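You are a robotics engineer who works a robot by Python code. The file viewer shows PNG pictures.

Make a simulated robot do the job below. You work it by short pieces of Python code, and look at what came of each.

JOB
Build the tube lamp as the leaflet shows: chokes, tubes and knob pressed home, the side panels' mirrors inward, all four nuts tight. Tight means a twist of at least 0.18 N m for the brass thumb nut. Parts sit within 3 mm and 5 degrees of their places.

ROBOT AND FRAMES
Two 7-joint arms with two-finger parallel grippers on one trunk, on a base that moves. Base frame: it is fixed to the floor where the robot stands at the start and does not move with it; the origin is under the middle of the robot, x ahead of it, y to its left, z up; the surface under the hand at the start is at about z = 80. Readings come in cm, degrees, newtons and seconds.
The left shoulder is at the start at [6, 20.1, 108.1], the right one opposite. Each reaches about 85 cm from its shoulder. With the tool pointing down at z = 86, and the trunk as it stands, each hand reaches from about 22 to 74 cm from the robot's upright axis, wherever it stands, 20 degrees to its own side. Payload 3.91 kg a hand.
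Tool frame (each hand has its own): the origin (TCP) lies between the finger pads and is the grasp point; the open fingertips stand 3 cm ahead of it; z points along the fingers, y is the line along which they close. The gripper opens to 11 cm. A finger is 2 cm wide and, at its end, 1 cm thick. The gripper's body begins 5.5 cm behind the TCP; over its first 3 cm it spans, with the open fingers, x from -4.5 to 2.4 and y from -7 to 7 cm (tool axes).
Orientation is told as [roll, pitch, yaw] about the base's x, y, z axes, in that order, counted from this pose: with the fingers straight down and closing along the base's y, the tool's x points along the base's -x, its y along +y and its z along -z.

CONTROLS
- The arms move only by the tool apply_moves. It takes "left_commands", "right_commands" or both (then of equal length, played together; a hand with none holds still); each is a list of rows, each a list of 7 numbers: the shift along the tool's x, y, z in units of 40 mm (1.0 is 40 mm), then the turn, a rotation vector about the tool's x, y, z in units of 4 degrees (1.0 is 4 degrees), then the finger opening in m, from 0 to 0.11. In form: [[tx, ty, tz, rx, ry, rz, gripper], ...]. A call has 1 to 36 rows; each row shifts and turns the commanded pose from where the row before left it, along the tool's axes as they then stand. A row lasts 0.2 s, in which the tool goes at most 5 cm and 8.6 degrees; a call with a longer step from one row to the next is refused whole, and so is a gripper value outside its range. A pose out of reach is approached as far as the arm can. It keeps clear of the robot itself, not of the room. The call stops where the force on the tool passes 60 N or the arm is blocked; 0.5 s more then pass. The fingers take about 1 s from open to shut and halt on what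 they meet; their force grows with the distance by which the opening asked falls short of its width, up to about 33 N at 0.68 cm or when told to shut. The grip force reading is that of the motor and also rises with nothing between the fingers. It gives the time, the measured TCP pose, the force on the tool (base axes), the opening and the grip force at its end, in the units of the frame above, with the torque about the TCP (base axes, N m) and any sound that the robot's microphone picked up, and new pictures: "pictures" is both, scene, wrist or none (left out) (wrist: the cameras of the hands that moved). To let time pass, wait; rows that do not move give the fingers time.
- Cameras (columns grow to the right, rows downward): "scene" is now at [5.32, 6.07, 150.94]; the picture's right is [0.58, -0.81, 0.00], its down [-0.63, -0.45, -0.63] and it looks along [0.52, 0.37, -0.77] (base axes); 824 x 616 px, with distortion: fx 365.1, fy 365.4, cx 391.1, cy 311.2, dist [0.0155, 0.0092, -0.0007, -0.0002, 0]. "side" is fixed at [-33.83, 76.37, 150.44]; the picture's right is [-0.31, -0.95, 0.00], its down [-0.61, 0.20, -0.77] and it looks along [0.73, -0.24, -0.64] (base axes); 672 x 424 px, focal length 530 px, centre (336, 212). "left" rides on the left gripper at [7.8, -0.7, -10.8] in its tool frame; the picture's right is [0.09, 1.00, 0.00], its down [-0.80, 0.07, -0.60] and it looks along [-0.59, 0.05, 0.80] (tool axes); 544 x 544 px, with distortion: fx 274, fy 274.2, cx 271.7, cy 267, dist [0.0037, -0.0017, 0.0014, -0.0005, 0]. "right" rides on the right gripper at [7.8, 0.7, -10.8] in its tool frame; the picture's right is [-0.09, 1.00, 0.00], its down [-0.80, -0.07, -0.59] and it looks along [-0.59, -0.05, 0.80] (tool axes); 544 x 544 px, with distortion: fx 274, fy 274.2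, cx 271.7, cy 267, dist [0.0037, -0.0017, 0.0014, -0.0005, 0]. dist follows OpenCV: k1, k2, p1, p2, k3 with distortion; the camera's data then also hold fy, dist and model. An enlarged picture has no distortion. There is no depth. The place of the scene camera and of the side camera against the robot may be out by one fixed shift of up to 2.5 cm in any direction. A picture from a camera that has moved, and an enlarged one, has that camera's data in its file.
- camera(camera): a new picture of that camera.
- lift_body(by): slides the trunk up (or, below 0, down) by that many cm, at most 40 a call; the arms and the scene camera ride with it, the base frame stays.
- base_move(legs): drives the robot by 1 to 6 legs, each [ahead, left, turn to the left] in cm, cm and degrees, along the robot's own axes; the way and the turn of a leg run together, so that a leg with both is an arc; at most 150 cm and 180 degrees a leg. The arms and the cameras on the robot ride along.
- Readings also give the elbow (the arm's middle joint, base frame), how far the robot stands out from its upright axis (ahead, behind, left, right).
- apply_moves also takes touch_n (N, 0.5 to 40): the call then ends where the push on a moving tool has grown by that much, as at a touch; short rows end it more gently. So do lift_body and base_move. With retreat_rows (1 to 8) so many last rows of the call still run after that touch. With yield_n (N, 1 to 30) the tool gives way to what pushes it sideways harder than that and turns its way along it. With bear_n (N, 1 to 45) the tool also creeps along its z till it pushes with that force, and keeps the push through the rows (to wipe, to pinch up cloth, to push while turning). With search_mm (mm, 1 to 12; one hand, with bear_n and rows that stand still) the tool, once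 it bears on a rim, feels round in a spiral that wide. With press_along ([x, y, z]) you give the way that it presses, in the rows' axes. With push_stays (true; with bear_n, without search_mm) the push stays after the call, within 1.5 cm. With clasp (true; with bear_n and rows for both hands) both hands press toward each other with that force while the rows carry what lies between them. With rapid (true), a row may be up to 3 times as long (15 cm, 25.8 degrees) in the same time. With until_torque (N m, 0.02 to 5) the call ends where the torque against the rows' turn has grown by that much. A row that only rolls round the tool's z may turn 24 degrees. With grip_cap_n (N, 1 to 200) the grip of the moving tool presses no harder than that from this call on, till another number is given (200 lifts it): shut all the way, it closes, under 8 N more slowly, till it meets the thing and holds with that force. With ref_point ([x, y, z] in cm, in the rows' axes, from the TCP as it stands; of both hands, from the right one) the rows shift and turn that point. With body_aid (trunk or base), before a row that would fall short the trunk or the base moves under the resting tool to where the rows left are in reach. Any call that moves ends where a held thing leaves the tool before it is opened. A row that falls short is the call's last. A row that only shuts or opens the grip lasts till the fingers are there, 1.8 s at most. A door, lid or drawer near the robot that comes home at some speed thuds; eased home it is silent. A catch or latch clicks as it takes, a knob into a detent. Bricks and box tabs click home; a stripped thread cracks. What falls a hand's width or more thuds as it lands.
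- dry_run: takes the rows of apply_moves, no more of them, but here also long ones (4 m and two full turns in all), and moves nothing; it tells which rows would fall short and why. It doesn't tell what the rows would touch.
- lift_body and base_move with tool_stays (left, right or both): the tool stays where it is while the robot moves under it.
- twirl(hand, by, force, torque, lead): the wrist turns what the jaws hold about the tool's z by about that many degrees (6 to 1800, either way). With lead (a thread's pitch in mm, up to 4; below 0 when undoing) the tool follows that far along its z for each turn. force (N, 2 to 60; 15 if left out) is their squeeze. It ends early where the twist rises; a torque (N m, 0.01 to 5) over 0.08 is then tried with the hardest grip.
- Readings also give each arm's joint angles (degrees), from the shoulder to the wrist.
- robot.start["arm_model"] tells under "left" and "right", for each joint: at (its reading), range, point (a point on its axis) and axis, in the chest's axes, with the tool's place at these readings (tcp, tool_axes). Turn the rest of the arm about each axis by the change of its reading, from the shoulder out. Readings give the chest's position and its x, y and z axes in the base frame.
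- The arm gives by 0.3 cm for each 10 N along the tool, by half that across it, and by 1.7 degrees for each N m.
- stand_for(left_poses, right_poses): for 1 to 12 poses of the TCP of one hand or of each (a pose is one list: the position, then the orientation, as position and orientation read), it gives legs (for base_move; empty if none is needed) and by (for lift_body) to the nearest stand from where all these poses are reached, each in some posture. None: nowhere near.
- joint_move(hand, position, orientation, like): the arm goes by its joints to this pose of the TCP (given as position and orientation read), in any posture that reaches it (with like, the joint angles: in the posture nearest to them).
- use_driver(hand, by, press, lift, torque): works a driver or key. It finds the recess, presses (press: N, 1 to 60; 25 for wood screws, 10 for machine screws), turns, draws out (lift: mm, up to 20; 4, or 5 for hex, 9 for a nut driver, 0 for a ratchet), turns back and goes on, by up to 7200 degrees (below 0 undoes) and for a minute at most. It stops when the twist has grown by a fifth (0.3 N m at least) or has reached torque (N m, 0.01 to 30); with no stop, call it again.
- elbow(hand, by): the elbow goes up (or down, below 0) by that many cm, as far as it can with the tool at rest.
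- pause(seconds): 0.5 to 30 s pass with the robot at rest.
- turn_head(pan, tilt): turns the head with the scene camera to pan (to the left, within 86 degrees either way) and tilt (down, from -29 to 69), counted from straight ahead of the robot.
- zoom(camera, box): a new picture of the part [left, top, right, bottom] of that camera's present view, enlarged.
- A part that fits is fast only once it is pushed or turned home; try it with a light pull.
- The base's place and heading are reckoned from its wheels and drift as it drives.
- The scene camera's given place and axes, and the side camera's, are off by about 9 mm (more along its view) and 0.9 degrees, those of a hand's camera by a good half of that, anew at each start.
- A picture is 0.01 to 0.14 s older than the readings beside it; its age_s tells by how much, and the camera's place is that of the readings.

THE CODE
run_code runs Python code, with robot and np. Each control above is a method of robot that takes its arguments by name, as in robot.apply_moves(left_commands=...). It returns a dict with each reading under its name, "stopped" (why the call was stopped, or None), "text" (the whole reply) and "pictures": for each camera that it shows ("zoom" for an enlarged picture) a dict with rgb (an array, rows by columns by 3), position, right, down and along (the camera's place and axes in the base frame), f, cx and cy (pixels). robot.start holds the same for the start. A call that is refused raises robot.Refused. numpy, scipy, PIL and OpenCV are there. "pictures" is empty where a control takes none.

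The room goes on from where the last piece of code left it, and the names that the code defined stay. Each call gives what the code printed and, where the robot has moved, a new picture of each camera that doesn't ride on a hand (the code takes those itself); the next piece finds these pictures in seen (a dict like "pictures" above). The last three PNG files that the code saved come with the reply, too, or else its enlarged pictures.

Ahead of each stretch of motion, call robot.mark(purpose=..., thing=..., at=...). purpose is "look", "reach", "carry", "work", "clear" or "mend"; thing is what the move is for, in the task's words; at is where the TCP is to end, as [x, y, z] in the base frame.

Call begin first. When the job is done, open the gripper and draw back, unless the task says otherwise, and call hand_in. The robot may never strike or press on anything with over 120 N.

Request:
begin()

```text
The code runs in /workdir/runs/start0.
time: 0.0
left_position: [18.32, 56.69, 116.06]
left_orientation: [-0.2, 0.1, -0.1]
left_ft_force: [0.7, -0.3, -0.9]
left_wrist_torque: [-0.02, 0.0, 0.01]
left_finger_gap: 10.99
left_gripper_force: 0.1
left_joint angles: [27.6, -6.8, -31.1, 85.2, -13.8, 83.3, -59.6]
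left_elbow: [2.42, 29.82, 140.49]
right_position: [44.27, 4.98, 112.83]
right_orientation: [0.0, 0.1, 0.0]
right_ft_force: [-0.7, -0.4, 1.4]
right_wrist_torque: [-0.04, 0.02, 0.0]
right_finger_gap: 10.99
right_gripper_force: 0.1
right_joint angles: [-53.3, 39.8, -22.4, 73.3, -2.3, 80.6, 34.9]
right_elbow: [19.07, -12.59, 138.53]
trunk travel left (down, up): [-52.5, 6.5]
robot x, y, heading: [-0.17, 0.02, 0.3]
stands out: [49.5, 28.7, 63.8, 29.7]
chest position: [0.13, 0.16, 108.13]
chest axes: [[1.0, 0.0, -0.0011], [0.0, 1.0, -0.0013], [0.0011, 0.0013, 1.0]]
head pan, tilt: [35.7, 50.5]
at 0 s; pictures: scene, side
```

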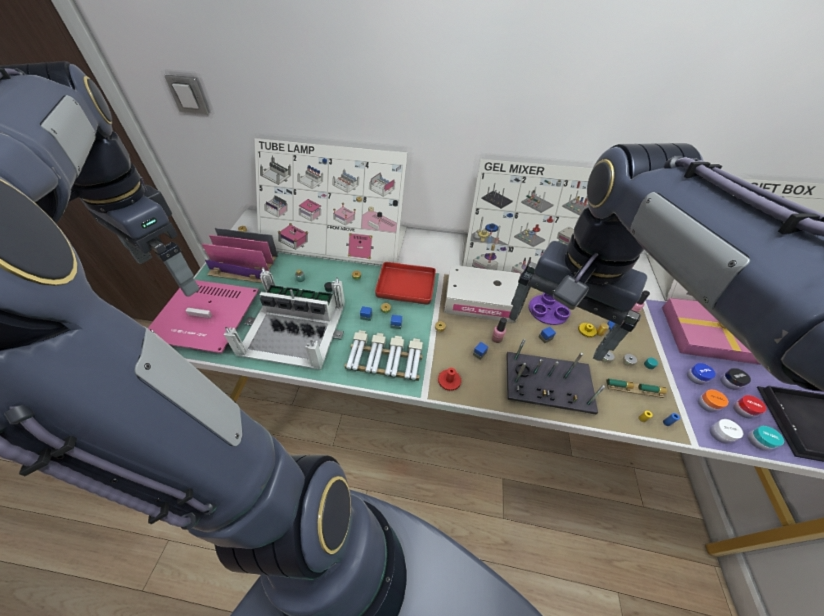

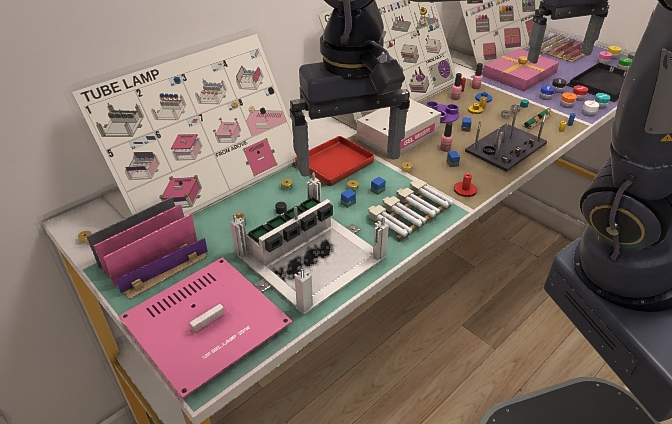

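```python
from PIL import Image
import cv2, json
print(robot.start.keys())
print(robot.start['text'])
print(robot.start['arm_model'])
def save(p,name):
    Image.fromarray(p['rgb']).save(name)
z=robot.zoom(camera='scene',box=[250,130,415,270])
p=z['pictures']['zoom']; print({k:v for k,v in p.items() if k!='rgb'}, p['rgb'].shape)
save(p,'z1.png')
z=robot.zoom(camera='side',box=[70,30,300,215])
p=z['pictures']['zoom']; print({k:v for k,v in p.items() if k!='rgb'}, p['rgb'].shape)
save(p,'z2.png')
```

```text
dict_keys(['stopped', 'text', 'time', 'left_position', 'left_orientation', 'left_ft_force', 'left_wrist_torque', 'left_finger_gap', 'left_gripper_force', 'left_joint angles', 'left_elbow', 'right_position', 'right_orientation', 'right_ft_force', 'right_wrist_torque', 'right_finger_gap', 'right_gripper_force', 'right_joint angles', 'right_elbow', 'trunk travel left (down, up)', 'robot x, y, heading', 'stands out', 'chest position', 'chest axes', 'head pan, tilt', 'pictures', 'arm_model'])
time: 0.0
left_position: [18.32, 56.69, 116.06]
left_orientation: [-0.2, 0.1, -0.1]
left_ft_force: [0.7, -0.3, -0.9]
left_wrist_torque: [-0.02, 0.0, 0.01]
left_finger_gap: 10.99
left_gripper_force: 0.1
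left_joint angles: [27.6, -6.8, -31.1, 85.2, -13.8, 83.3, -59.6]
left_elbow: [2.42, 29.82, 140.49]
right_position: [44.27, 4.98, 112.83]
right_orientation: [0.0, 0.1, 0.0]
right_ft_force: [-0.7, -0.4, 1.4]
right_wrist_torque: [-0.04, 0.02, 0.0]
right_finger_gap: 10.99
right_gripper_force: 0.1
right_joint angles: [-53.3, 39.8, -22.4, 73.3, -2.3, 80.6, 34.9]
right_elbow: [19.07, -12.59, 138.53]
trunk travel left (down, up): [-52.5, 6.5]
robot x, y, heading: [-0.17, 0.02, 0.3]
stands out: [49.5, 28.7, 63.8, 29.7]
chest position: [0.13, 0.16, 108.13]
chest axes: [[1.0, 0.0, -0.0011], [0.0, 1.0, -0.0013], [0.0011, 0.0013, 1.0]]
head pan, tilt: [35.7, 50.5]
{'left': {'at': [27.65, -6.85, -31.09, 85.23, -13.77, 83.3, -59.58], 'range': [[-129.0, 129.0], [-84.0, 118.0], [-147.0, 147.0], [2.0, 152.0], [-164.0, 164.0], [-115.0, 115.0], [-172.0, 172.0]], 'point': [[5.9, 14.5, -15.07], [5.88, 20.0, 0.06], [4.8, 22.91, 9.71], [2.28, 29.71, 32.23], [7.3, 38.26, 31.08], [17.97, 56.43, 28.65], [17.98, 56.44, 21.65]], 'axis': [[-0.001, 0.3417, 0.9398], [-0.4637, 0.8325, -0.3031], [0.1066, -0.2872, -0.9519], [-0.8513, 0.4682, -0.2366], [-0.503, -0.8566, 0.1147], [-0.8623, 0.5064, -0.0001], [-0.0011, -0.0016, 1.0]], 'slides': [False, False, False, False, False, False, False], 'tcp': [18.0, 56.47, 8.15], 'tool_axes': [[-1.0, 0.0001, -0.0011], [0.0, 1.0, 0.0016], [0.0011, 0.0016, -1.0]]}, 'right': {'at': [-53.31, 39.82, -22.37, 73.33, -2.34, 80.6, 34.93], 'range': [[-129.0, 129.0], [-84.0, 118.0], [-147.0, 147.0], [2.0, 152.0], [-164.0, 164.0], [-115.0, 115.0], [-172.0, 172.0]], 'point': [[5.9, -14.74, -15.11], [5.88, -20.28, 0.0], [9.75, -18.08, 9.11], [18.78, -12.92, 30.36], [26.86, -7.28, 28.75], [44.02, 4.72, 25.32], [44.03, 4.73, 18.32]], 'axis': [[0.001, 0.3441, -0.9389], [-0.8021, 0.5611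, 0.2048], [0.3817, 0.2178, 0.8983], [-0.5668, 0.8228, 0.0414], [0.8089, 0.5653, -0.1615], [-0.5727, 0.8198, 0.0011], [0.0009, 0.002, -1.0]], 'slides': [False, False, False, False, False, False, False], 'tcp': [44.04, 4.76, 4.82], 'tool_axes': [[-1.0, -0.0001, -0.0009], [-0.0001, 1.0, 0.002], [0.0009, 0.002, -1.0]]}}
{'position': array([  5.32,   6.07, 150.94]), 'right': array([ 5.838e-01, -8.119e-01,  4.000e-04]), 'down': array([-0.6274, -0.4515, -0.6344]), 'along': array([ 0.5153,  0.3701, -0.773 ]), 'f': 1609.8, 'cx': 669.2, 'cy': 794.0, 'age_s': 0.049} (613, 824, 3)
{'position': array([-33.83,  76.37, 150.44]), 'right': array([-0.3063, -0.9519,  0.    ]), 'down': array([-0.6065,  0.1952, -0.7708]), 'along': array([ 0.7337, -0.2361, -0.6371]), 'f': 1214.2, 'cx': 682.1, 'cy': 417.1, 'age_s': 0.041} (424, 672, 3)
at 0 s; pictures: z1.png, z2.png
```

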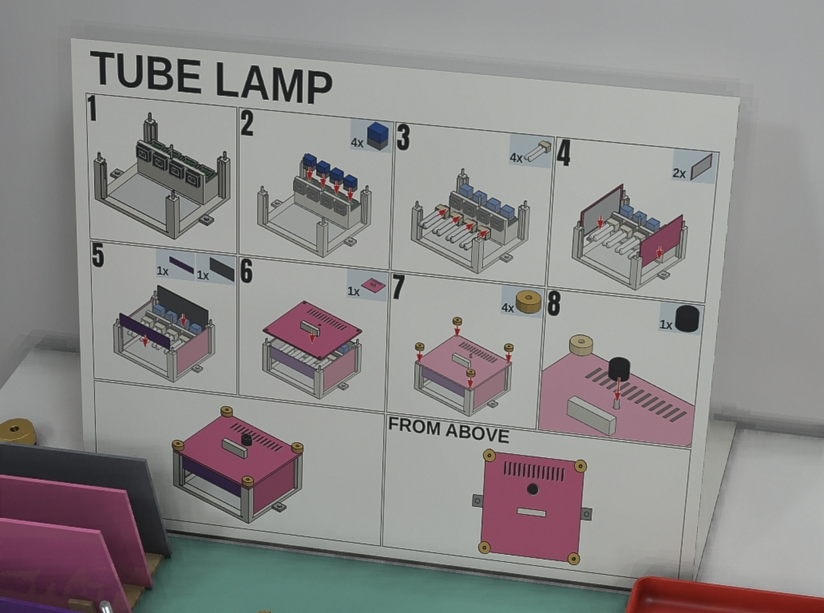

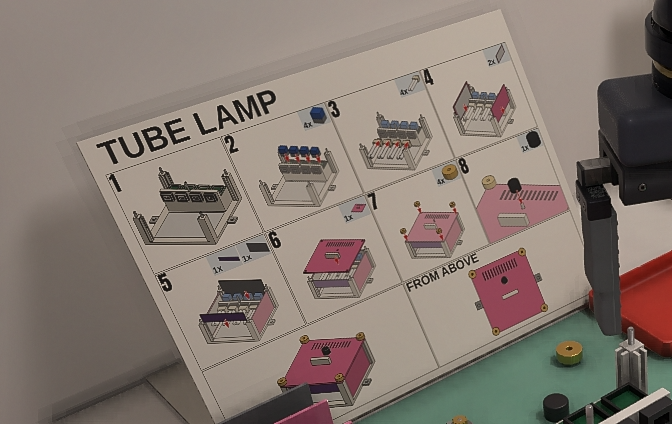

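```python
def Z(cam,box,name=None):
    z=robot.zoom(camera=cam,box=box)
    p=z['pictures']['zoom']
    if name: save(p,name)
    return p
Z('scene',[255,145,335,205],'a.png');Z('scene',[325,150,405,210],'b.png');Z('scene',[255,180,335,240],'c.png')
```

```text
at 0 s; pictures: a.png, b.png, c.png
```

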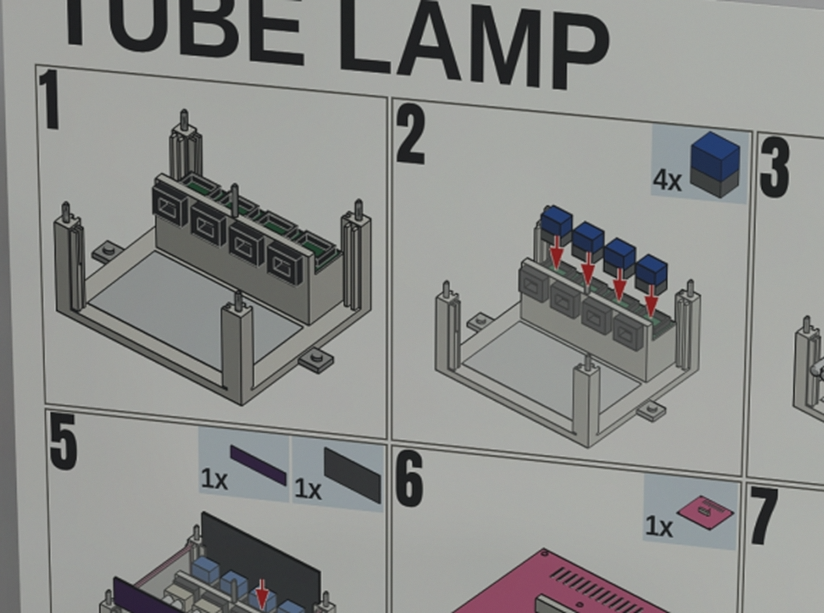

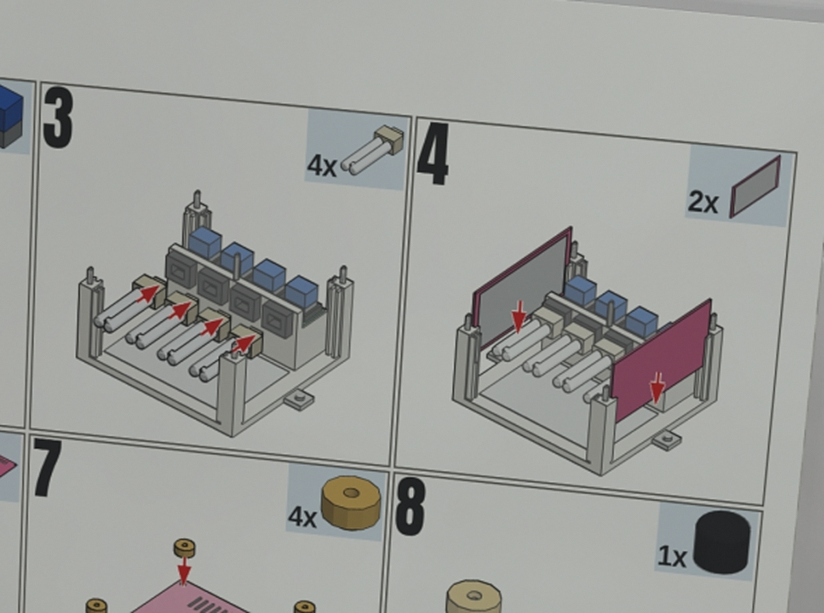

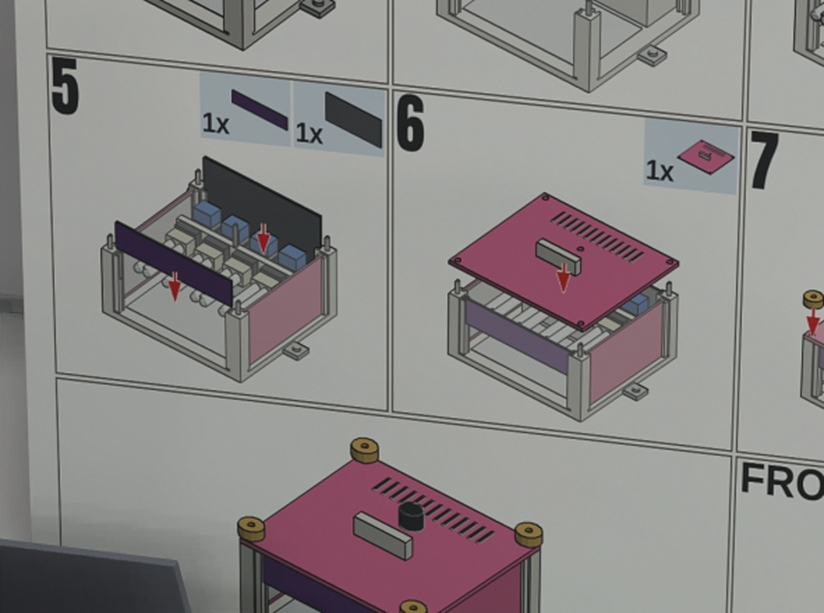

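```python
Z('scene',[325,190,405,262],'a.png');Z('scene',[215,255,365,375],'b.png');Z('scene',[320,255,470,395],'c.png')
```

```text
at 0 s; pictures: a.png, b.png, c.png
```

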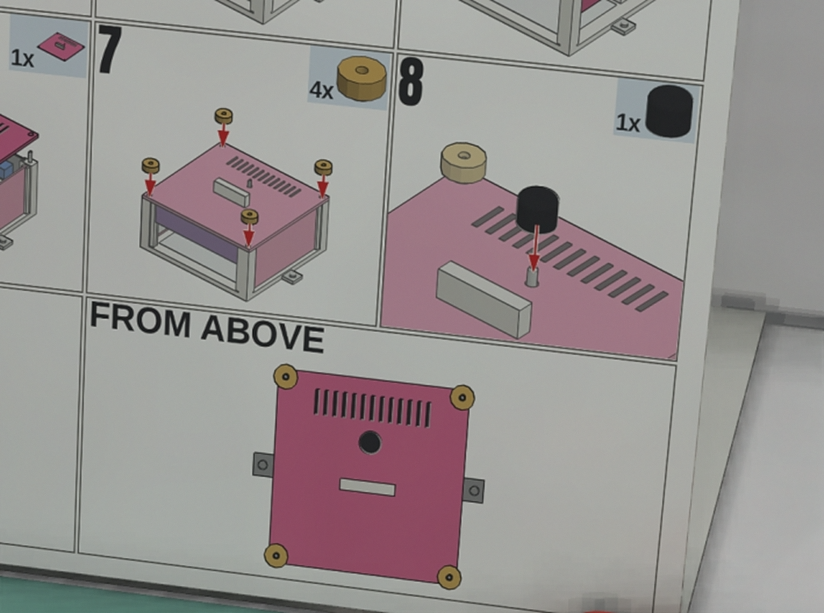

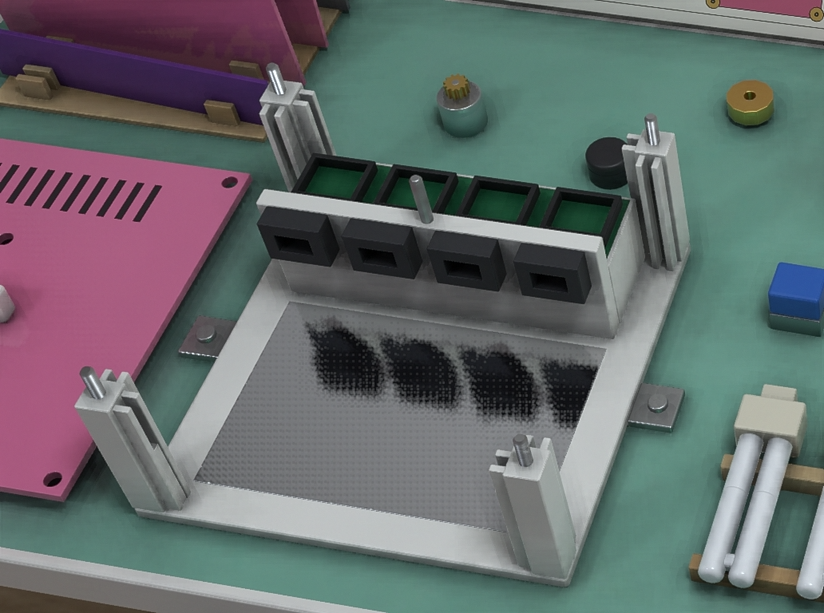

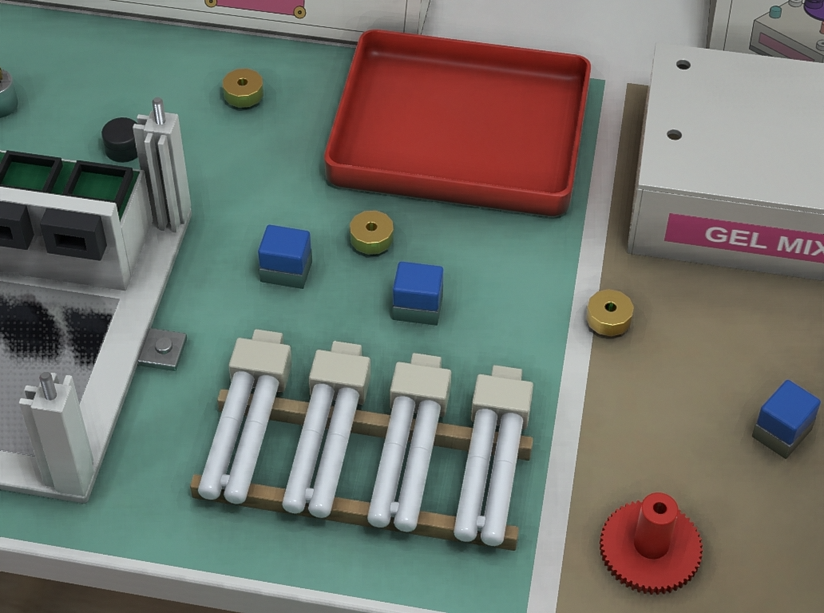

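```python
Z('scene',[140,215,290,365],'a.png');Z('scene',[440,280,620,420],'b.png');Z('side',[40,190,300,424],'c.png')
```

```text
at 0 s; pictures: a.png, b.png, c.png
```

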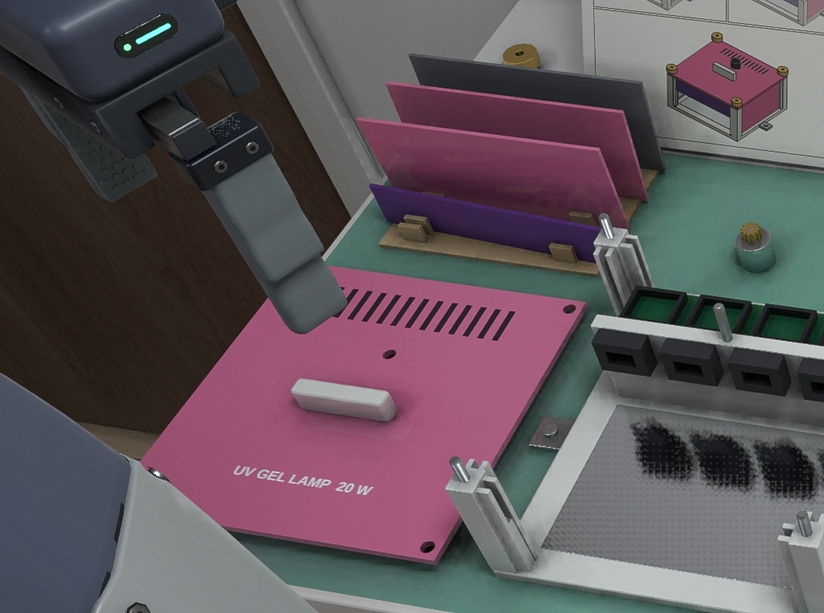

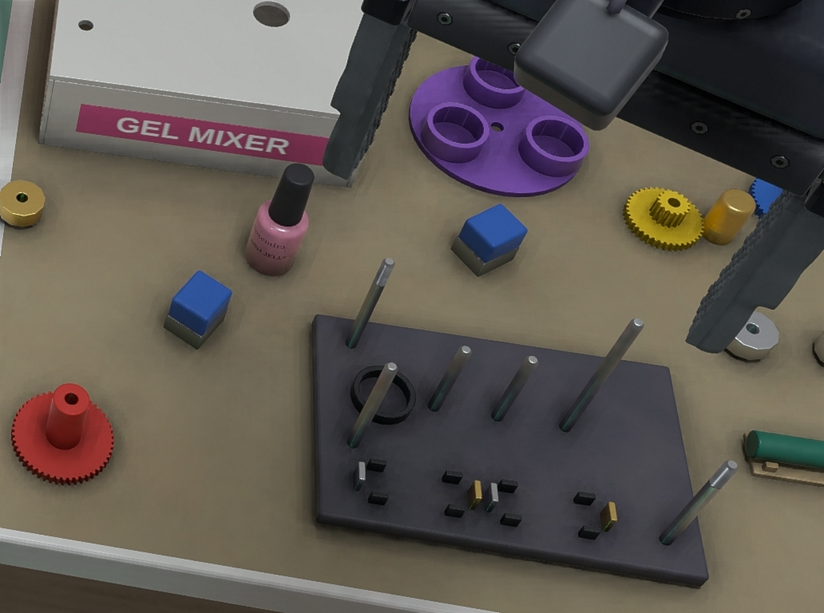

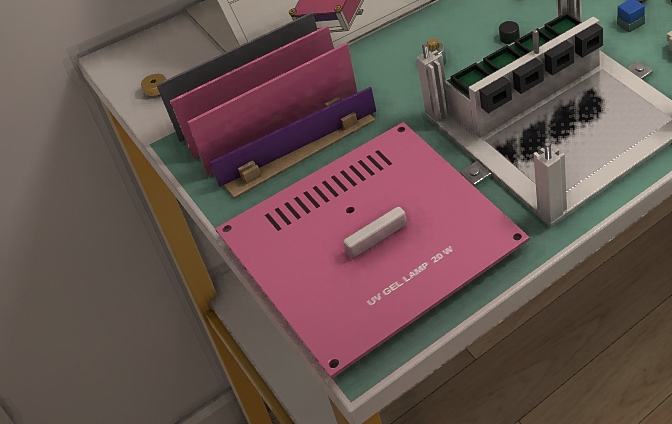

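```python
Z('side',[220,160,400,320],'a.png')
save(robot.camera(camera='left')['pictures']['left'],'b.png')
save(robot.camera(camera='right')['pictures']['right'],'c.png')
```

```text
at 0 s; pictures: a.png, b.png, c.png
```

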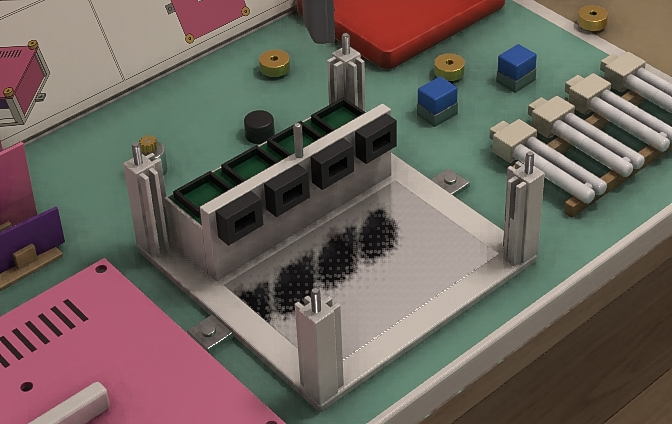

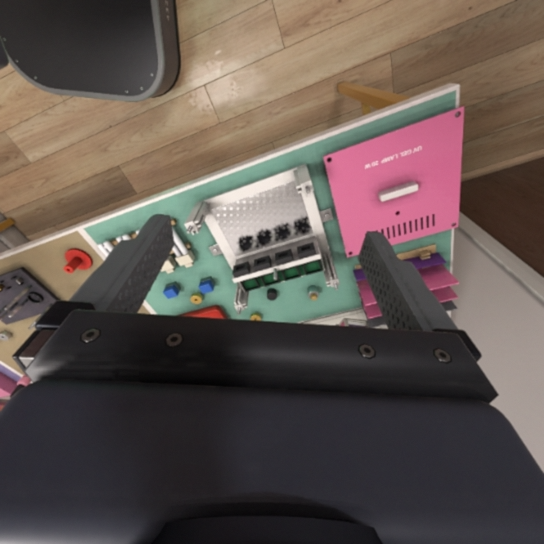

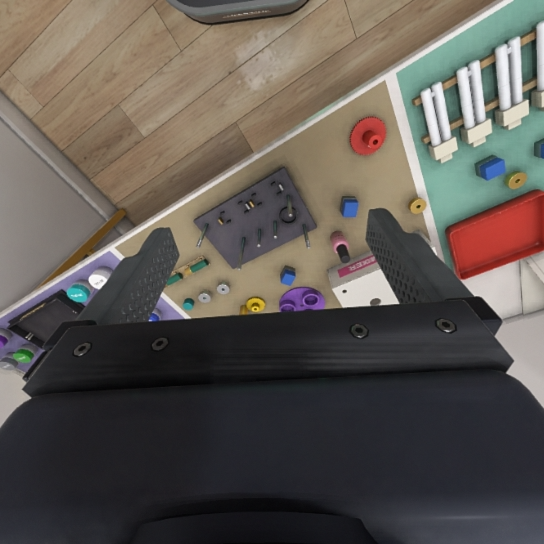

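```python
from scipy.spatial.transform import Rotation as Rot
np.set_printoptions(precision=2,suppress=True,linewidth=160)
S0=robot.camera(camera='scene')['pictures']['scene']; D0=robot.camera(camera='side')['pictures']['side']
L0=robot.camera(camera='left')['pictures']['left']; R0=robot.camera(camera='right')['pictures']['right']
for p in (S0,D0,L0,R0): print({k:v for k,v in p.items() if k!='rgb'})
def Kd(p):
    K=np.array([[p['f'],0,p['cx']],[0,p.get('fy',p['f']),p['cy']],[0,0,1.]])
    d=np.array(p.get('dist',[0,0,0,0,0]),float)
    return K,d
def camR(p):
    M=np.array([p['right'],p['down'],p['along']],float).T
    u,s,vt=np.linalg.svd(M); return u@vt
def ray(p,uv):
    K,d=Kd(p)
    n=cv2.undistortPoints(np.array([[uv]],float),K,d)[0,0]
    v=camR(p)@np.array([n[0],n[1],1.]); return np.array(p['position'],float),v/np.linalg.norm(v)
def onz(p,uv,z):
    o,v=ray(p,uv); return o+v*(z-o[2])/v[2]
def proj(p,X):
    K,d=Kd(p); X=np.atleast_2d(np.array(X,float))
    Xc=(X-np.array(p['position']))@camR(p)
    return cv2.projectPoints(Xc,np.zeros(3),np.zeros(3),K,d)[0][:,0]
def tri(obs):
    A=np.zeros((3,3));b=np.zeros(3);rs=[ray(p,uv) for p,uv in obs]
    for o,v in rs:
        P=np.eye(3)-np.outer(v,v);A+=P;b+=P@o
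    X=np.linalg.solve(A,b)
    return X,[round(float(np.linalg.norm(np.cross(X-o,v))),2) for o,v in rs]
for n,uv in dict(edgeL=(190,361),edgeR=(690,447),lampFL=(241,355),lampFR=(321,368),nutback=(243,230),choke1=(366,315),choke2=(397,323),choke3=(481,352),choke4=(547,336),nut2=(385,308),nut3=(440,326),nut1=(356,275),knob=(328,287),lid=(199,314),wall=(440,232)).items():
    print(n,onz(S0,uv,80))
zl=Z('left',[170,140,370,340],'a.png'); zr=Z('right',[380,10,544,230],'b.png')
```

```text
{'position': array([  5.32,   6.07, 150.94]), 'right': array([ 0.58, -0.81,  0.  ]), 'down': array([-0.63, -0.45, -0.63]), 'along': array([ 0.52,  0.37, -0.77]), 'f': 365.1, 'cx': 391.1, 'cy': 311.2, 'fy': 365.4, 'dist': array([ 0.02,  0.01, -0.  , -0.  ,  0.  ]), 'model': 'radial', 'age_s': 0.049}
{'position': array([-33.83,  76.37, 150.44]), 'right': array([-0.31, -0.95,  0.  ]), 'down': array([-0.61,  0.2 , -0.77]), 'along': array([ 0.73, -0.24, -0.64]), 'f': 529.8, 'cx': 336.0, 'cy': 212.0, 'age_s': 0.041}
{'position': array([ 10.33,  56.17, 126.88]), 'right': array([-0.09,  1.  , -0.  ]), 'down': array([0.8 , 0.07, 0.59]), 'along': array([ 0.59,  0.05, -0.8 ]), 'f': 274.0, 'cx': 271.7, 'cy': 267.0, 'fy': 274.2, 'dist': array([ 0., -0.,  0., -0.,  0.]), 'model': 'radial', 'age_s': 0.049}
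{'position': array([ 36.45,   5.81, 123.58]), 'right': array([ 0.09,  1.  , -0.  ]), 'down': array([ 0.8 , -0.07,  0.59]), 'along': array([ 0.59, -0.05, -0.81]), 'f': 274.0, 'cx': 271.7, 'cy': 267.0, 'fy': 274.2, 'dist': array([ 0., -0.,  0., -0.,  0.]), 'model': 'radial', 'age_s': 0.043}
edgeL [14.44 68.26 80.  ]
edgeR [ 58.67 -25.62  80.  ]
lampFL [22.11 60.28 80.  ]
lampFR [30.21 43.16 80.  ]
nutback [52.2  95.51 80.  ]
choke1 [47.96 44.4  80.  ]
choke2 [50.42 36.68 80.  ]
choke3 [54.83 16.16 80.  ]
choke4 [68.04  5.53 80.  ]
nut2 [52.56 41.9  80.  ]
nut3 [55.78 27.66 80.  ]
nut1 [57.39 55.3  80.  ]
knob [49.56 58.49 80.  ]
lid [23.99 78.23 80.  ]
wall [86.7  46.16 80.  ]
at 0 s; pictures: a.png, b.png
```

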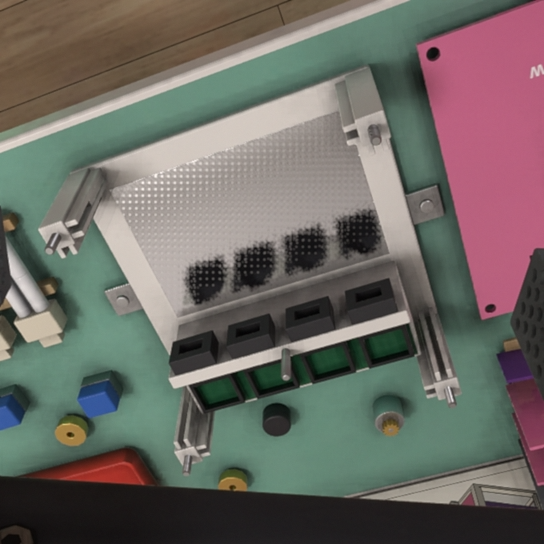

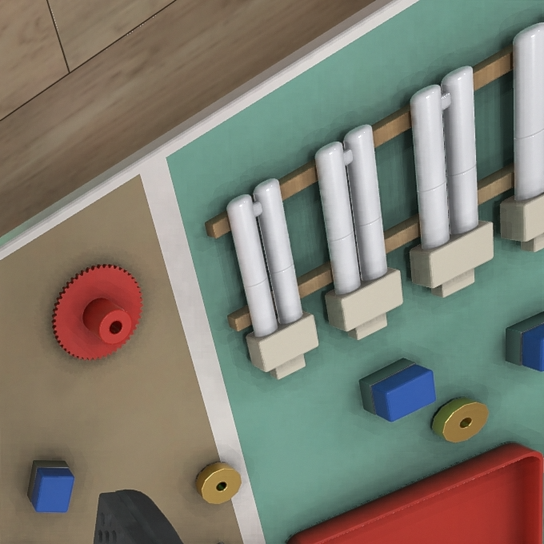

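```python
zS=Z('scene',[220,262,350,372],'a.png'); zD=Z('side',[225,165,395,315],'b.png'); zL=Z('left',[180,158,345,318],'c.png')
for p in (zS,zD,zL): print({k:v for k,v in p.items() if k!='rgb'},p['rgb'].shape)
```

```text
{'position': array([  5.32,   6.07, 150.94]), 'right': array([ 0.58, -0.81,  0.  ]), 'down': array([-0.63, -0.45, -0.63]), 'along': array([ 0.52,  0.37, -0.77]), 'f': 2037.6, 'cx': 1001.9, 'cy': 273.9, 'age_s': 0.049} (613, 824, 3)
{'position': array([-33.83,  76.37, 150.44]), 'right': array([-0.31, -0.95,  0.  ]), 'down': array([-0.61,  0.2 , -0.77]), 'along': array([ 0.73, -0.24, -0.64]), 'f': 1497.5, 'cx': 409.5, 'cy': 132.9, 'age_s': 0.041} (424, 672, 3)
{'position': array([ 10.33,  56.17, 126.88]), 'right': array([-0.09,  1.  , -0.  ]), 'down': array([0.8 , 0.07, 0.59]), 'along': array([ 0.59,  0.05, -0.8 ]), 'f': 903.1, 'cx': 302.0, 'cy': 367.7, 'age_s': 0.049} (544, 544, 3)
at 0 s; pictures: a.png, b.png, c.png
```

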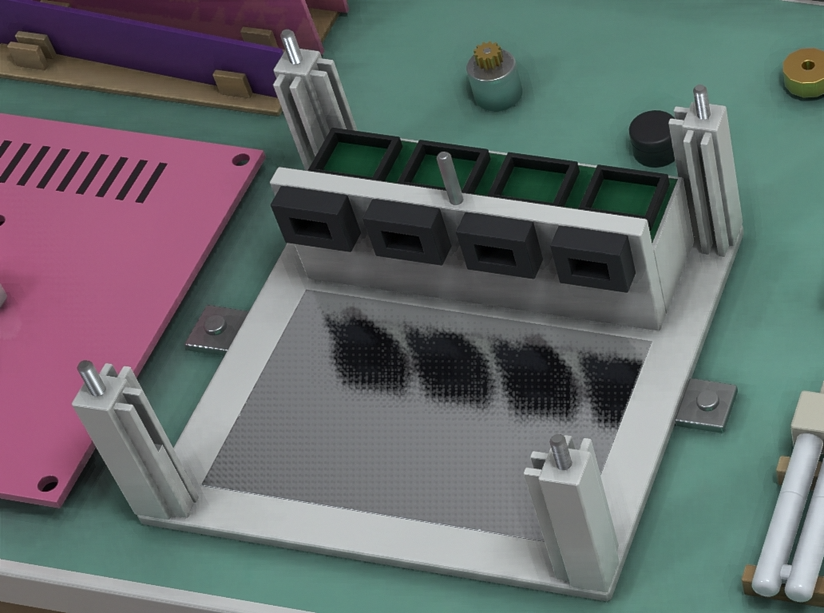

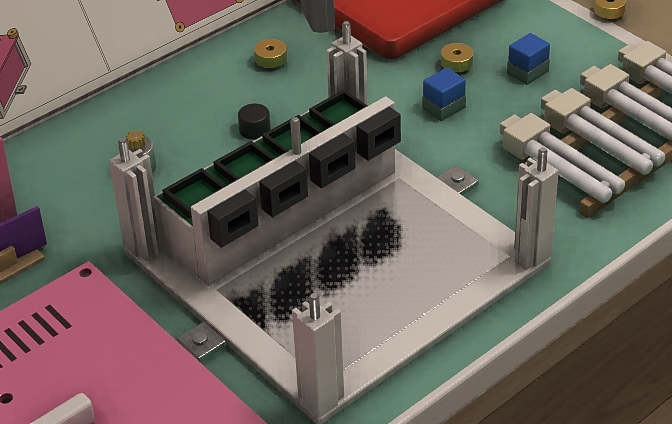

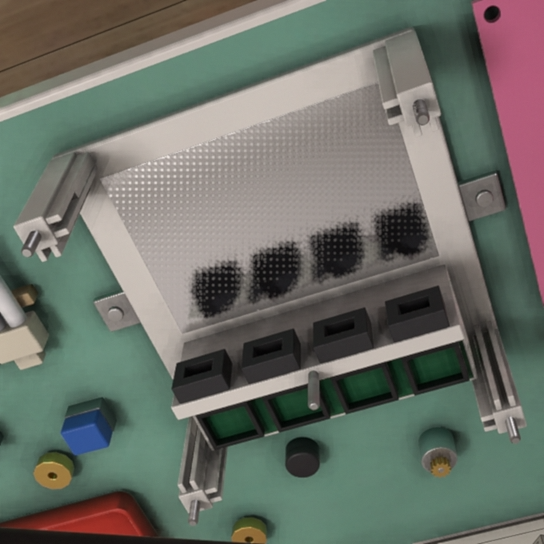

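```python
pts=dict(
 sFL=[(86,366),(315,298),(423,119)],
 sFR=[(558,441),(543,153),(27,251)],
 sBL=[(288,35),(122,142),(516,439)],
 sBR=[(700,91),(346,24),(194,519)],
 shaft=[(444,156),(295,120),(314,405)],
 tabL=[(214,322),(200,337),(485,198)],
 tabR=[(708,397),(458,176),(114,313)],
 knob=[(654,127),(253,113),(302,461)],
 motor=[(487,50),(135,136),(441,470)],
 wallL=[(271,184),(203,212),(463,325)],
 wallR=[(641,235),(395,101),(172,407)],
)
ang=np.radians(25.2); U=np.array([np.cos(ang),np.sin(ang),0]);V=np.array([-np.sin(ang),np.cos(ang),0])
def uvz(X): return np.array([X@U,X@V,X[2]])
for n,(a,b,c) in pts.items():
    X,e=tri([(zS,a),(zD,b),(zL,c)]); X2,e2=tri([(zS,a),(zL,c)]); X3,e3=tri([(zS,a),(zD,b)])
    print(n,uvz(X),e,'| SL',uvz(X2),e2,'| SD',uvz(X3),e3)
```

```text
sFL [48.49 46.51 88.41] [1.29, 0.89, 0.51] | SL [48.22 46.47 87.96] [0.87, 0.87] | SD [48.21 46.69 88.44] [1.08, 1.08]
sFR [48.26 27.37 88.63] [1.24, 1.0, 0.74] | SL [47.61 27.11 88.9 ] [0.86, 0.86] | SD [48.27 27.71 88.24] [1.04, 1.04]
sBL [67.64 46.48 88.38] [1.57, 0.83, 0.87] | SL [66.68 46.11 88.83] [1.17, 1.17] | SD [67.32 46.72 88.14] [1.17, 1.17]
sBR [67.31 27.38 88.58] [1.47, 1.01, 0.82] | SL [66.33 27.16 89.01] [1.04, 1.04] | SD [67.34 27.66 88.12] [1.18, 1.18]
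shaft [61.67 36.89 88.47] [1.43, 0.91, 0.78] | SL [60.86 36.63 88.82] [1.03, 1.03] | SD [61.5  37.19 88.2 ] [1.13, 1.13]
tabL [57.99 48.52 79.02] [1.45, 0.96, 0.57] | SL [57.69 48.48 78.6 ] [0.99, 0.99] | SD [57.66 48.69 79.05] [1.19, 1.19]
tabR [57.73 25.31 79.24] [1.33, 1.07, 0.72] | SL [56.96 25.09 79.6 ] [0.89, 0.89] | SD [57.76 25.62 78.87] [1.14, 1.14]
knob [72.68 32.2  79.87] [1.51, 1.07, 0.77] | SL [71.59 31.94 80.38] [1.03, 1.03] | SD [72.63 32.5  79.53] [1.25, 1.25]
motor [74.98 41.19 81.43] [1.64, 0.91, 0.94] | SL [73.79 40.82 82.09] [1.22, 1.22] | SD [74.73 41.48 81.11] [1.23, 1.23]
wallL [61.17 45.3  85.73] [1.55, 0.86, 0.72] | SL [60.9  45.25 85.38] [1.13, 1.13] | SD [60.79 45.4  85.63] [1.19, 1.19]
wallR [61.07 28.47 85.84] [1.43, 1.0, 0.76] | SL [60.29 28.26 86.13] [1.01, 1.01] | SD [61.01 28.76 85.48] [1.16, 1.16]
at 0 s; pictures: none, as the robot has not moved
```

```python
a=Z('side',[440,200,672,424],'a.png'); b=Z('left',[0,0,272,200],'b.png'); c=Z('right',[130,0,400,120],'c.png')
for z in (15,25,35):
    print(z,'L',[onz(L0,uv,z) for uv in [(178,60),(165,92),(130,99),(20,80),(175,5)]])
    print(z,'R',[onz(R0,uv,z) for uv in [(200,20),(250,21),(300,10)]])
    print(z,'D',[onz(D0,uv,z) for uv in [(485,420),(520,385),(580,378),(640,392)]])
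for z in (70,80,90): print(z,[onz(D0,uv,z) for uv in [(550,297),(556,258),(660,385)]])
```

```text
15 L [array([11.71, 25.38, 15.  ]), array([21.04, 19.89, 15.  ]), array([24.21,  7.41, 15.  ]), array([ 21.78, -28.37,  15.  ]), array([-1.5 , 26.01, 15.  ])]
15 R [array([ 23.88, -14.37,  15.  ]), array([25.36,  0.33, 15.  ]), array([24.23, 15.15, 15.  ])]
15 D [array([25.18, 14.8 , 15.  ]), array([31.59, -0.28, 15.  ]), array([ 28.23, -18.18,  15.  ]), array([ 19.19, -31.5 ,  15.  ])]
25 L [array([11.58, 28.14, 25.  ]), array([20.09, 23.13, 25.  ]), array([22.97, 11.77, 25.  ]), array([ 20.76, -20.81,  25.  ]), array([-0.44, 28.71, 25.  ])]
25 R [array([ 25.04, -12.51,  25.  ]), array([26.38,  0.83, 25.  ]), array([25.35, 14.29, 25.  ])]
25 D [array([20.83, 19.35, 25.  ]), array([26.76,  5.38, 25.  ]), array([ 23.65, -11.2 ,  25.  ]), array([ 15.27, -23.54,  25.  ])]
35 L [array([11.46, 30.89, 35.  ]), array([19.13, 26.38, 35.  ]), array([21.73, 16.13, 35.  ]), array([ 19.74, -13.26,  35.  ]), array([ 0.62, 31.4 , 35.  ])]
35 R [array([ 26.19, -10.66,  35.  ]), array([27.41,  1.34, 35.  ]), array([26.48, 13.43, 35.  ])]
35 D [array([16.47, 23.89, 35.  ]), array([21.93, 11.04, 35.  ]), array([19.07, -4.22, 35.  ]), array([ 11.36, -15.57,  35.  ])]
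70 [array([20.38, 14.06, 70.  ]), array([29.45,  6.17, 70.  ]), array([-2.3 ,  8.08, 70.  ])]
80 [array([13.64, 21.81, 80.  ]), array([21.58, 14.89, 80.  ]), array([-6.22, 16.57, 80.  ])]
90 [array([ 6.9 , 29.55, 90.  ]), array([13.72, 23.62, 90.  ]), array([-10.14,  25.06,  90.  ])]
at 0 s; pictures: a.png, b.png, c.png
```

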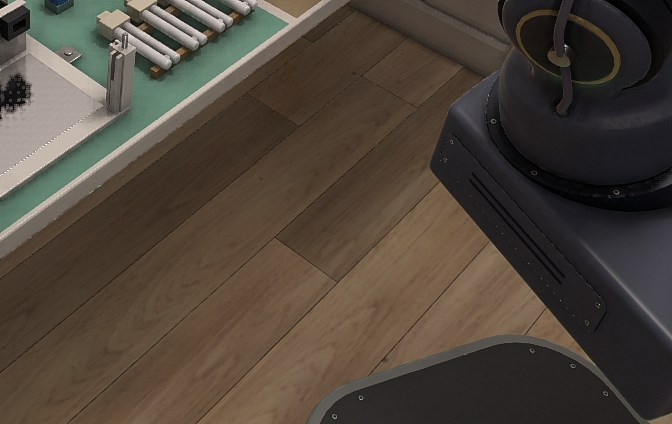

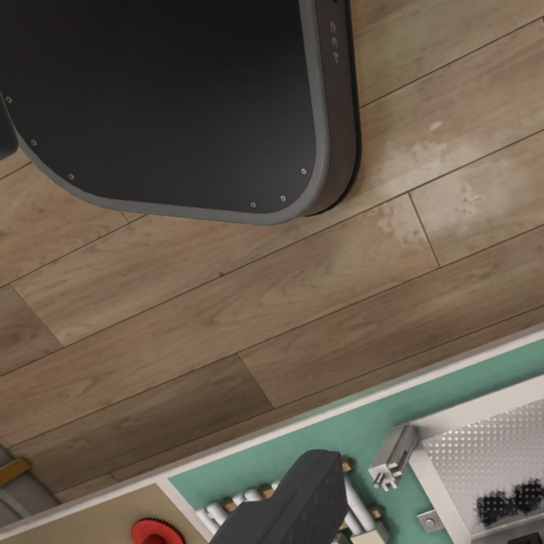

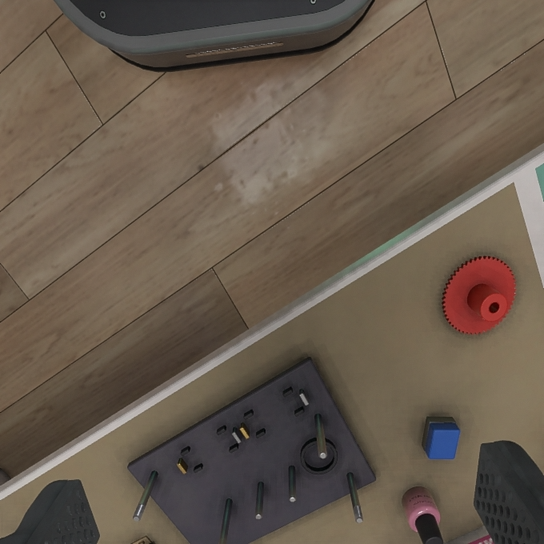

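```python
START=dict(S0=S0,D0=D0,L0=L0,R0=R0,zS=zS,zD=zD,zL=zL)
th=np.radians(24.9); d=np.array([0.1,35.3]); 
c,s=np.cos(th/2+np.radians(.3)),np.sin(th/2+np.radians(.3)); leg=np.array([[c,s],[-s,c]])@d*th/(2*np.sin(th/2))
print(leg)
robot.mark(purpose='reach',thing='tube lamp',at=[38,58.6,112.8])
r=robot.base_move(legs=[[float(leg[0]),float(leg[1]),24.9]])
print(r['text'])
r=robot.turn_head(pan=0,tilt=56)
print(r['text'])
```

```text
[ 7.95 34.68]
time: 2.6
left_position: [-7.73, 94.39, 115.93]
left_orientation: [-0.1, 0.2, 25.5]
left_ft_force: [0.7, 0.3, -0.4]
left_wrist_torque: [0.04, -0.03, 0.0]
left_finger_gap: 10.99
left_gripper_force: 0.1
left_joint angles: [27.7, -6.7, -31.1, 85.1, -13.7, 83.4, -59.6]
left_elbow: [-10.61, 63.38, 140.26]
right_position: [38.11, 58.93, 112.68]
right_orientation: [-0.1, 0.1, 25.4]
right_ft_force: [0.5, 0.4, -0.3]
right_wrist_torque: [-0.02, -0.01, 0.03]
right_finger_gap: 10.99
right_gripper_force: 0.1
right_joint angles: [-53.3, 39.9, -22.4, 73.2, -2.3, 80.7, 34.9]
right_elbow: [22.95, 31.97, 138.37]
trunk travel left (down, up): [-52.5, 6.5]
robot x, y, heading: [0.6, 35.25, 25.4]
stands out: [49.6, 28.7, 63.8, 29.6]
chest position: [0.33, 35.55, 108.11]
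chest axes: [[0.9026, 0.4304, -0.0012], [-0.4305, 0.9026, -0.0016], [0.0004, 0.0019, 1.0]]
head pan, tilt: [35.7, 50.5]
time: 4.1
left_position: [-7.63, 94.44, 116.05]
left_orientation: [0.0, 0.2, 25.5]
left_ft_force: [-0.5, 0.4, 0.6]
left_wrist_torque: [-0.01, 0.01, 0.04]
left_finger_gap: 10.99
left_gripper_force: 0.1
left_joint angles: [27.6, -6.8, -31.1, 85.1, -13.8, 83.4, -59.6]
left_elbow: [-10.4, 63.02, 140.12]
right_position: [38.02, 58.92, 112.75]
right_orientation: [-0.1, 0.1, 25.4]
right_ft_force: [0.0, 0.0, 0.1]
right_wrist_torque: [-0.01, -0.01, 0.01]
right_finger_gap: 10.99
right_gripper_force: 0.0
right_joint angles: [-53.3, 39.9, -22.4, 73.2, -2.3, 80.7, 34.9]
right_elbow: [22.95, 31.97, 138.37]
trunk travel left (down, up): [-52.5, 6.5]
robot x, y, heading: [0.6, 35.23, 25.4]
stands out: [49.5, 28.7, 63.8, 29.7]
chest position: [0.34, 35.5, 108.11]
chest axes: [[0.9027, 0.4302, -0.0011], [-0.4302, 0.9027, -0.0013], [0.0004, 0.0016, 1.0]]
head pan, tilt: [0.0, 56.0]
at 4 s; pictures: scene, side
```

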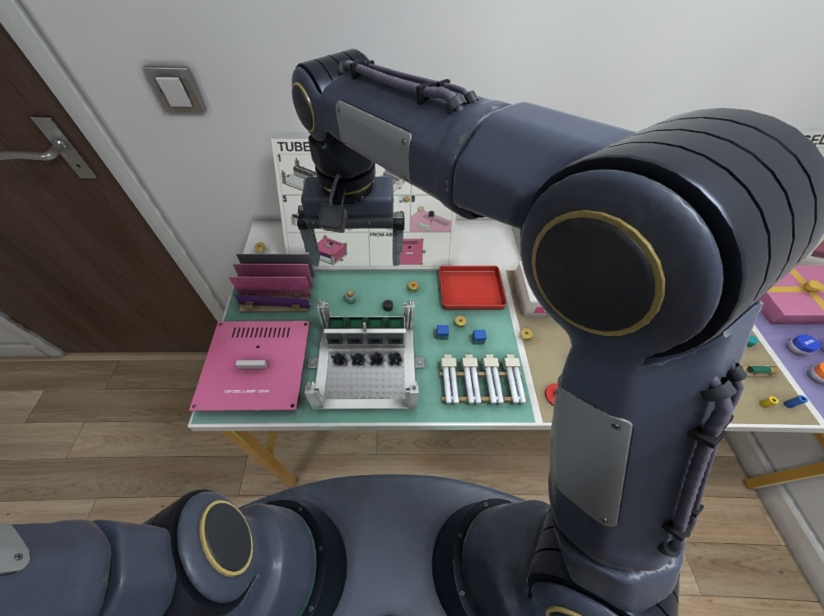

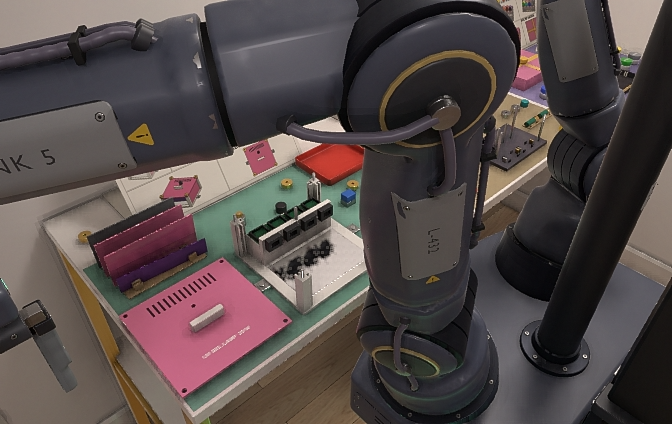

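```python
cur=r
S1=robot.camera(camera='scene')['pictures']['scene']
rr=robot.camera(camera='right'); print(rr.keys(), rr['text'])
R1=rr['pictures']['right'];L1=robot.camera(camera='left')['pictures']['left']
save(R1,'a.png');save(L1,'b.png')
zS1=Z('scene',[290,290,440,415],'c.png')
```

```text
dict_keys(['stopped', 'text', 'taken', 'pictures']) taken
at 4 s; pictures: a.png, b.png, c.png
```

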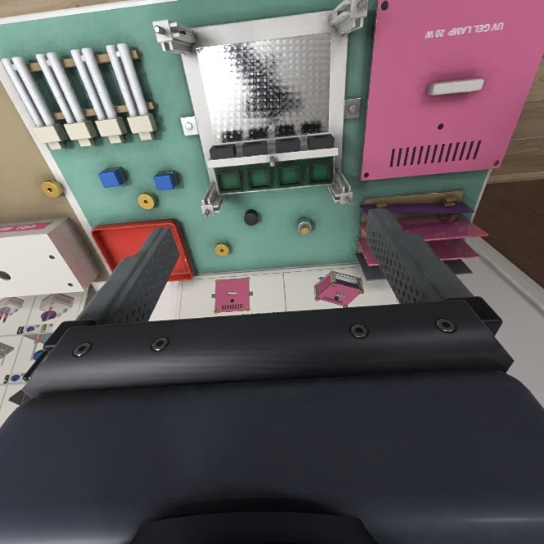

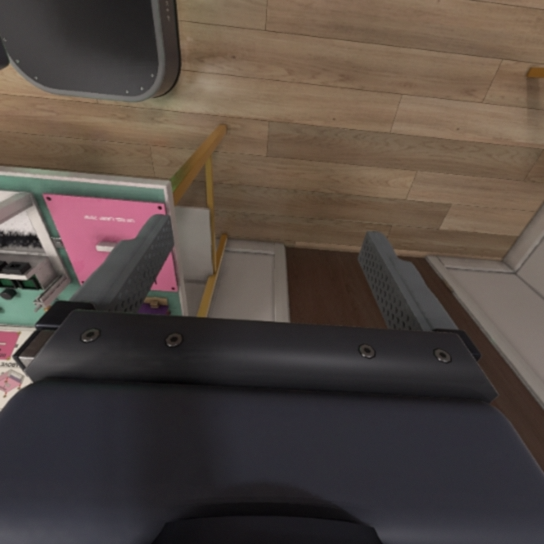

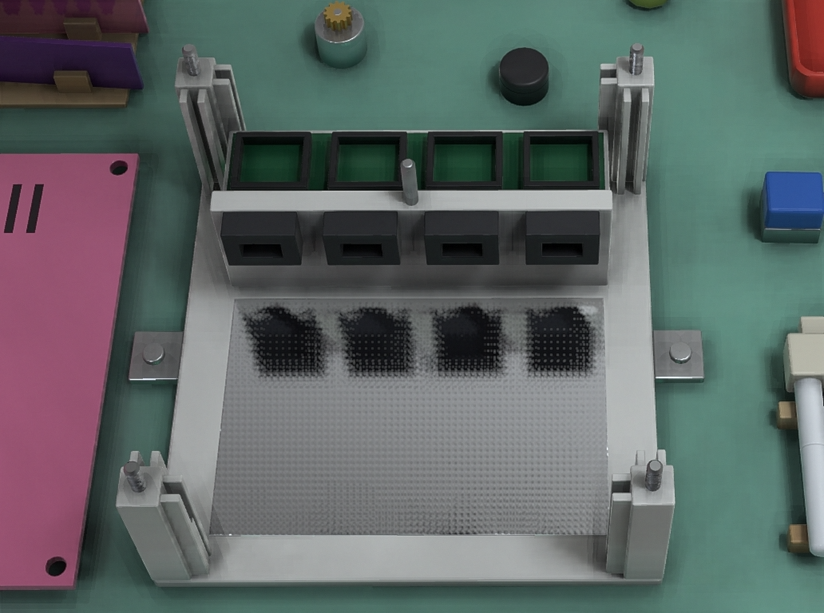

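```python
zR1a=Z('right',[195,90,360,255],'a.png'); zR1b=Z('right',[145,0,375,230],'b.png'); zR1c=Z('right',[0,35,200,235],'c.png')
```

```text
at 4 s; pictures: a.png, b.png, c.png
```

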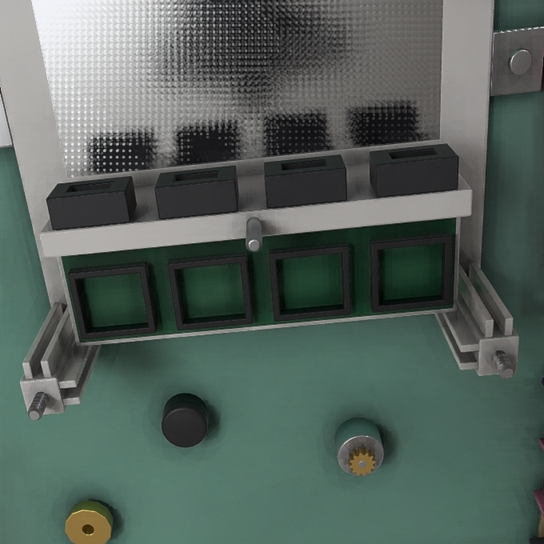

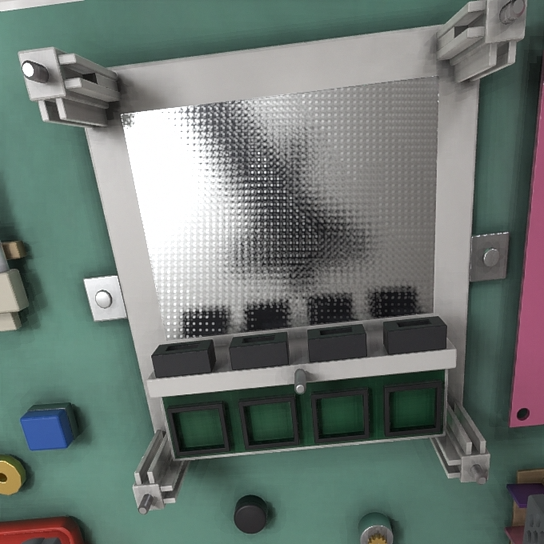

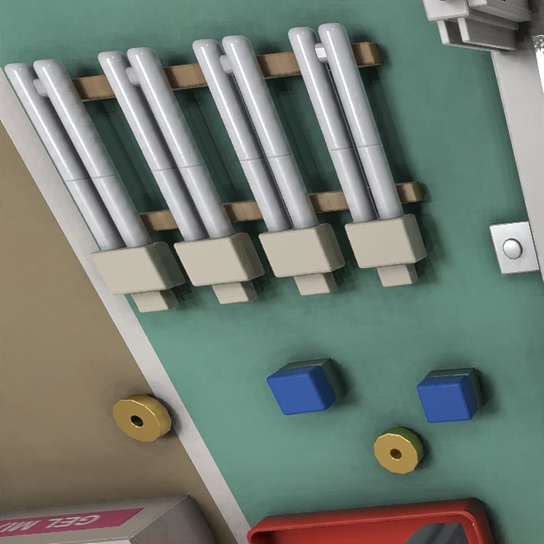

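```python
zS1b=Z('scene',[405,305,545,410],'a.png'); zS1c=Z('scene',[210,232,350,337],'b.png'); zR1d=Z('right',[350,160,500,310],'c.png')
```

```text
at 4 s; pictures: a.png, b.png, c.png
```

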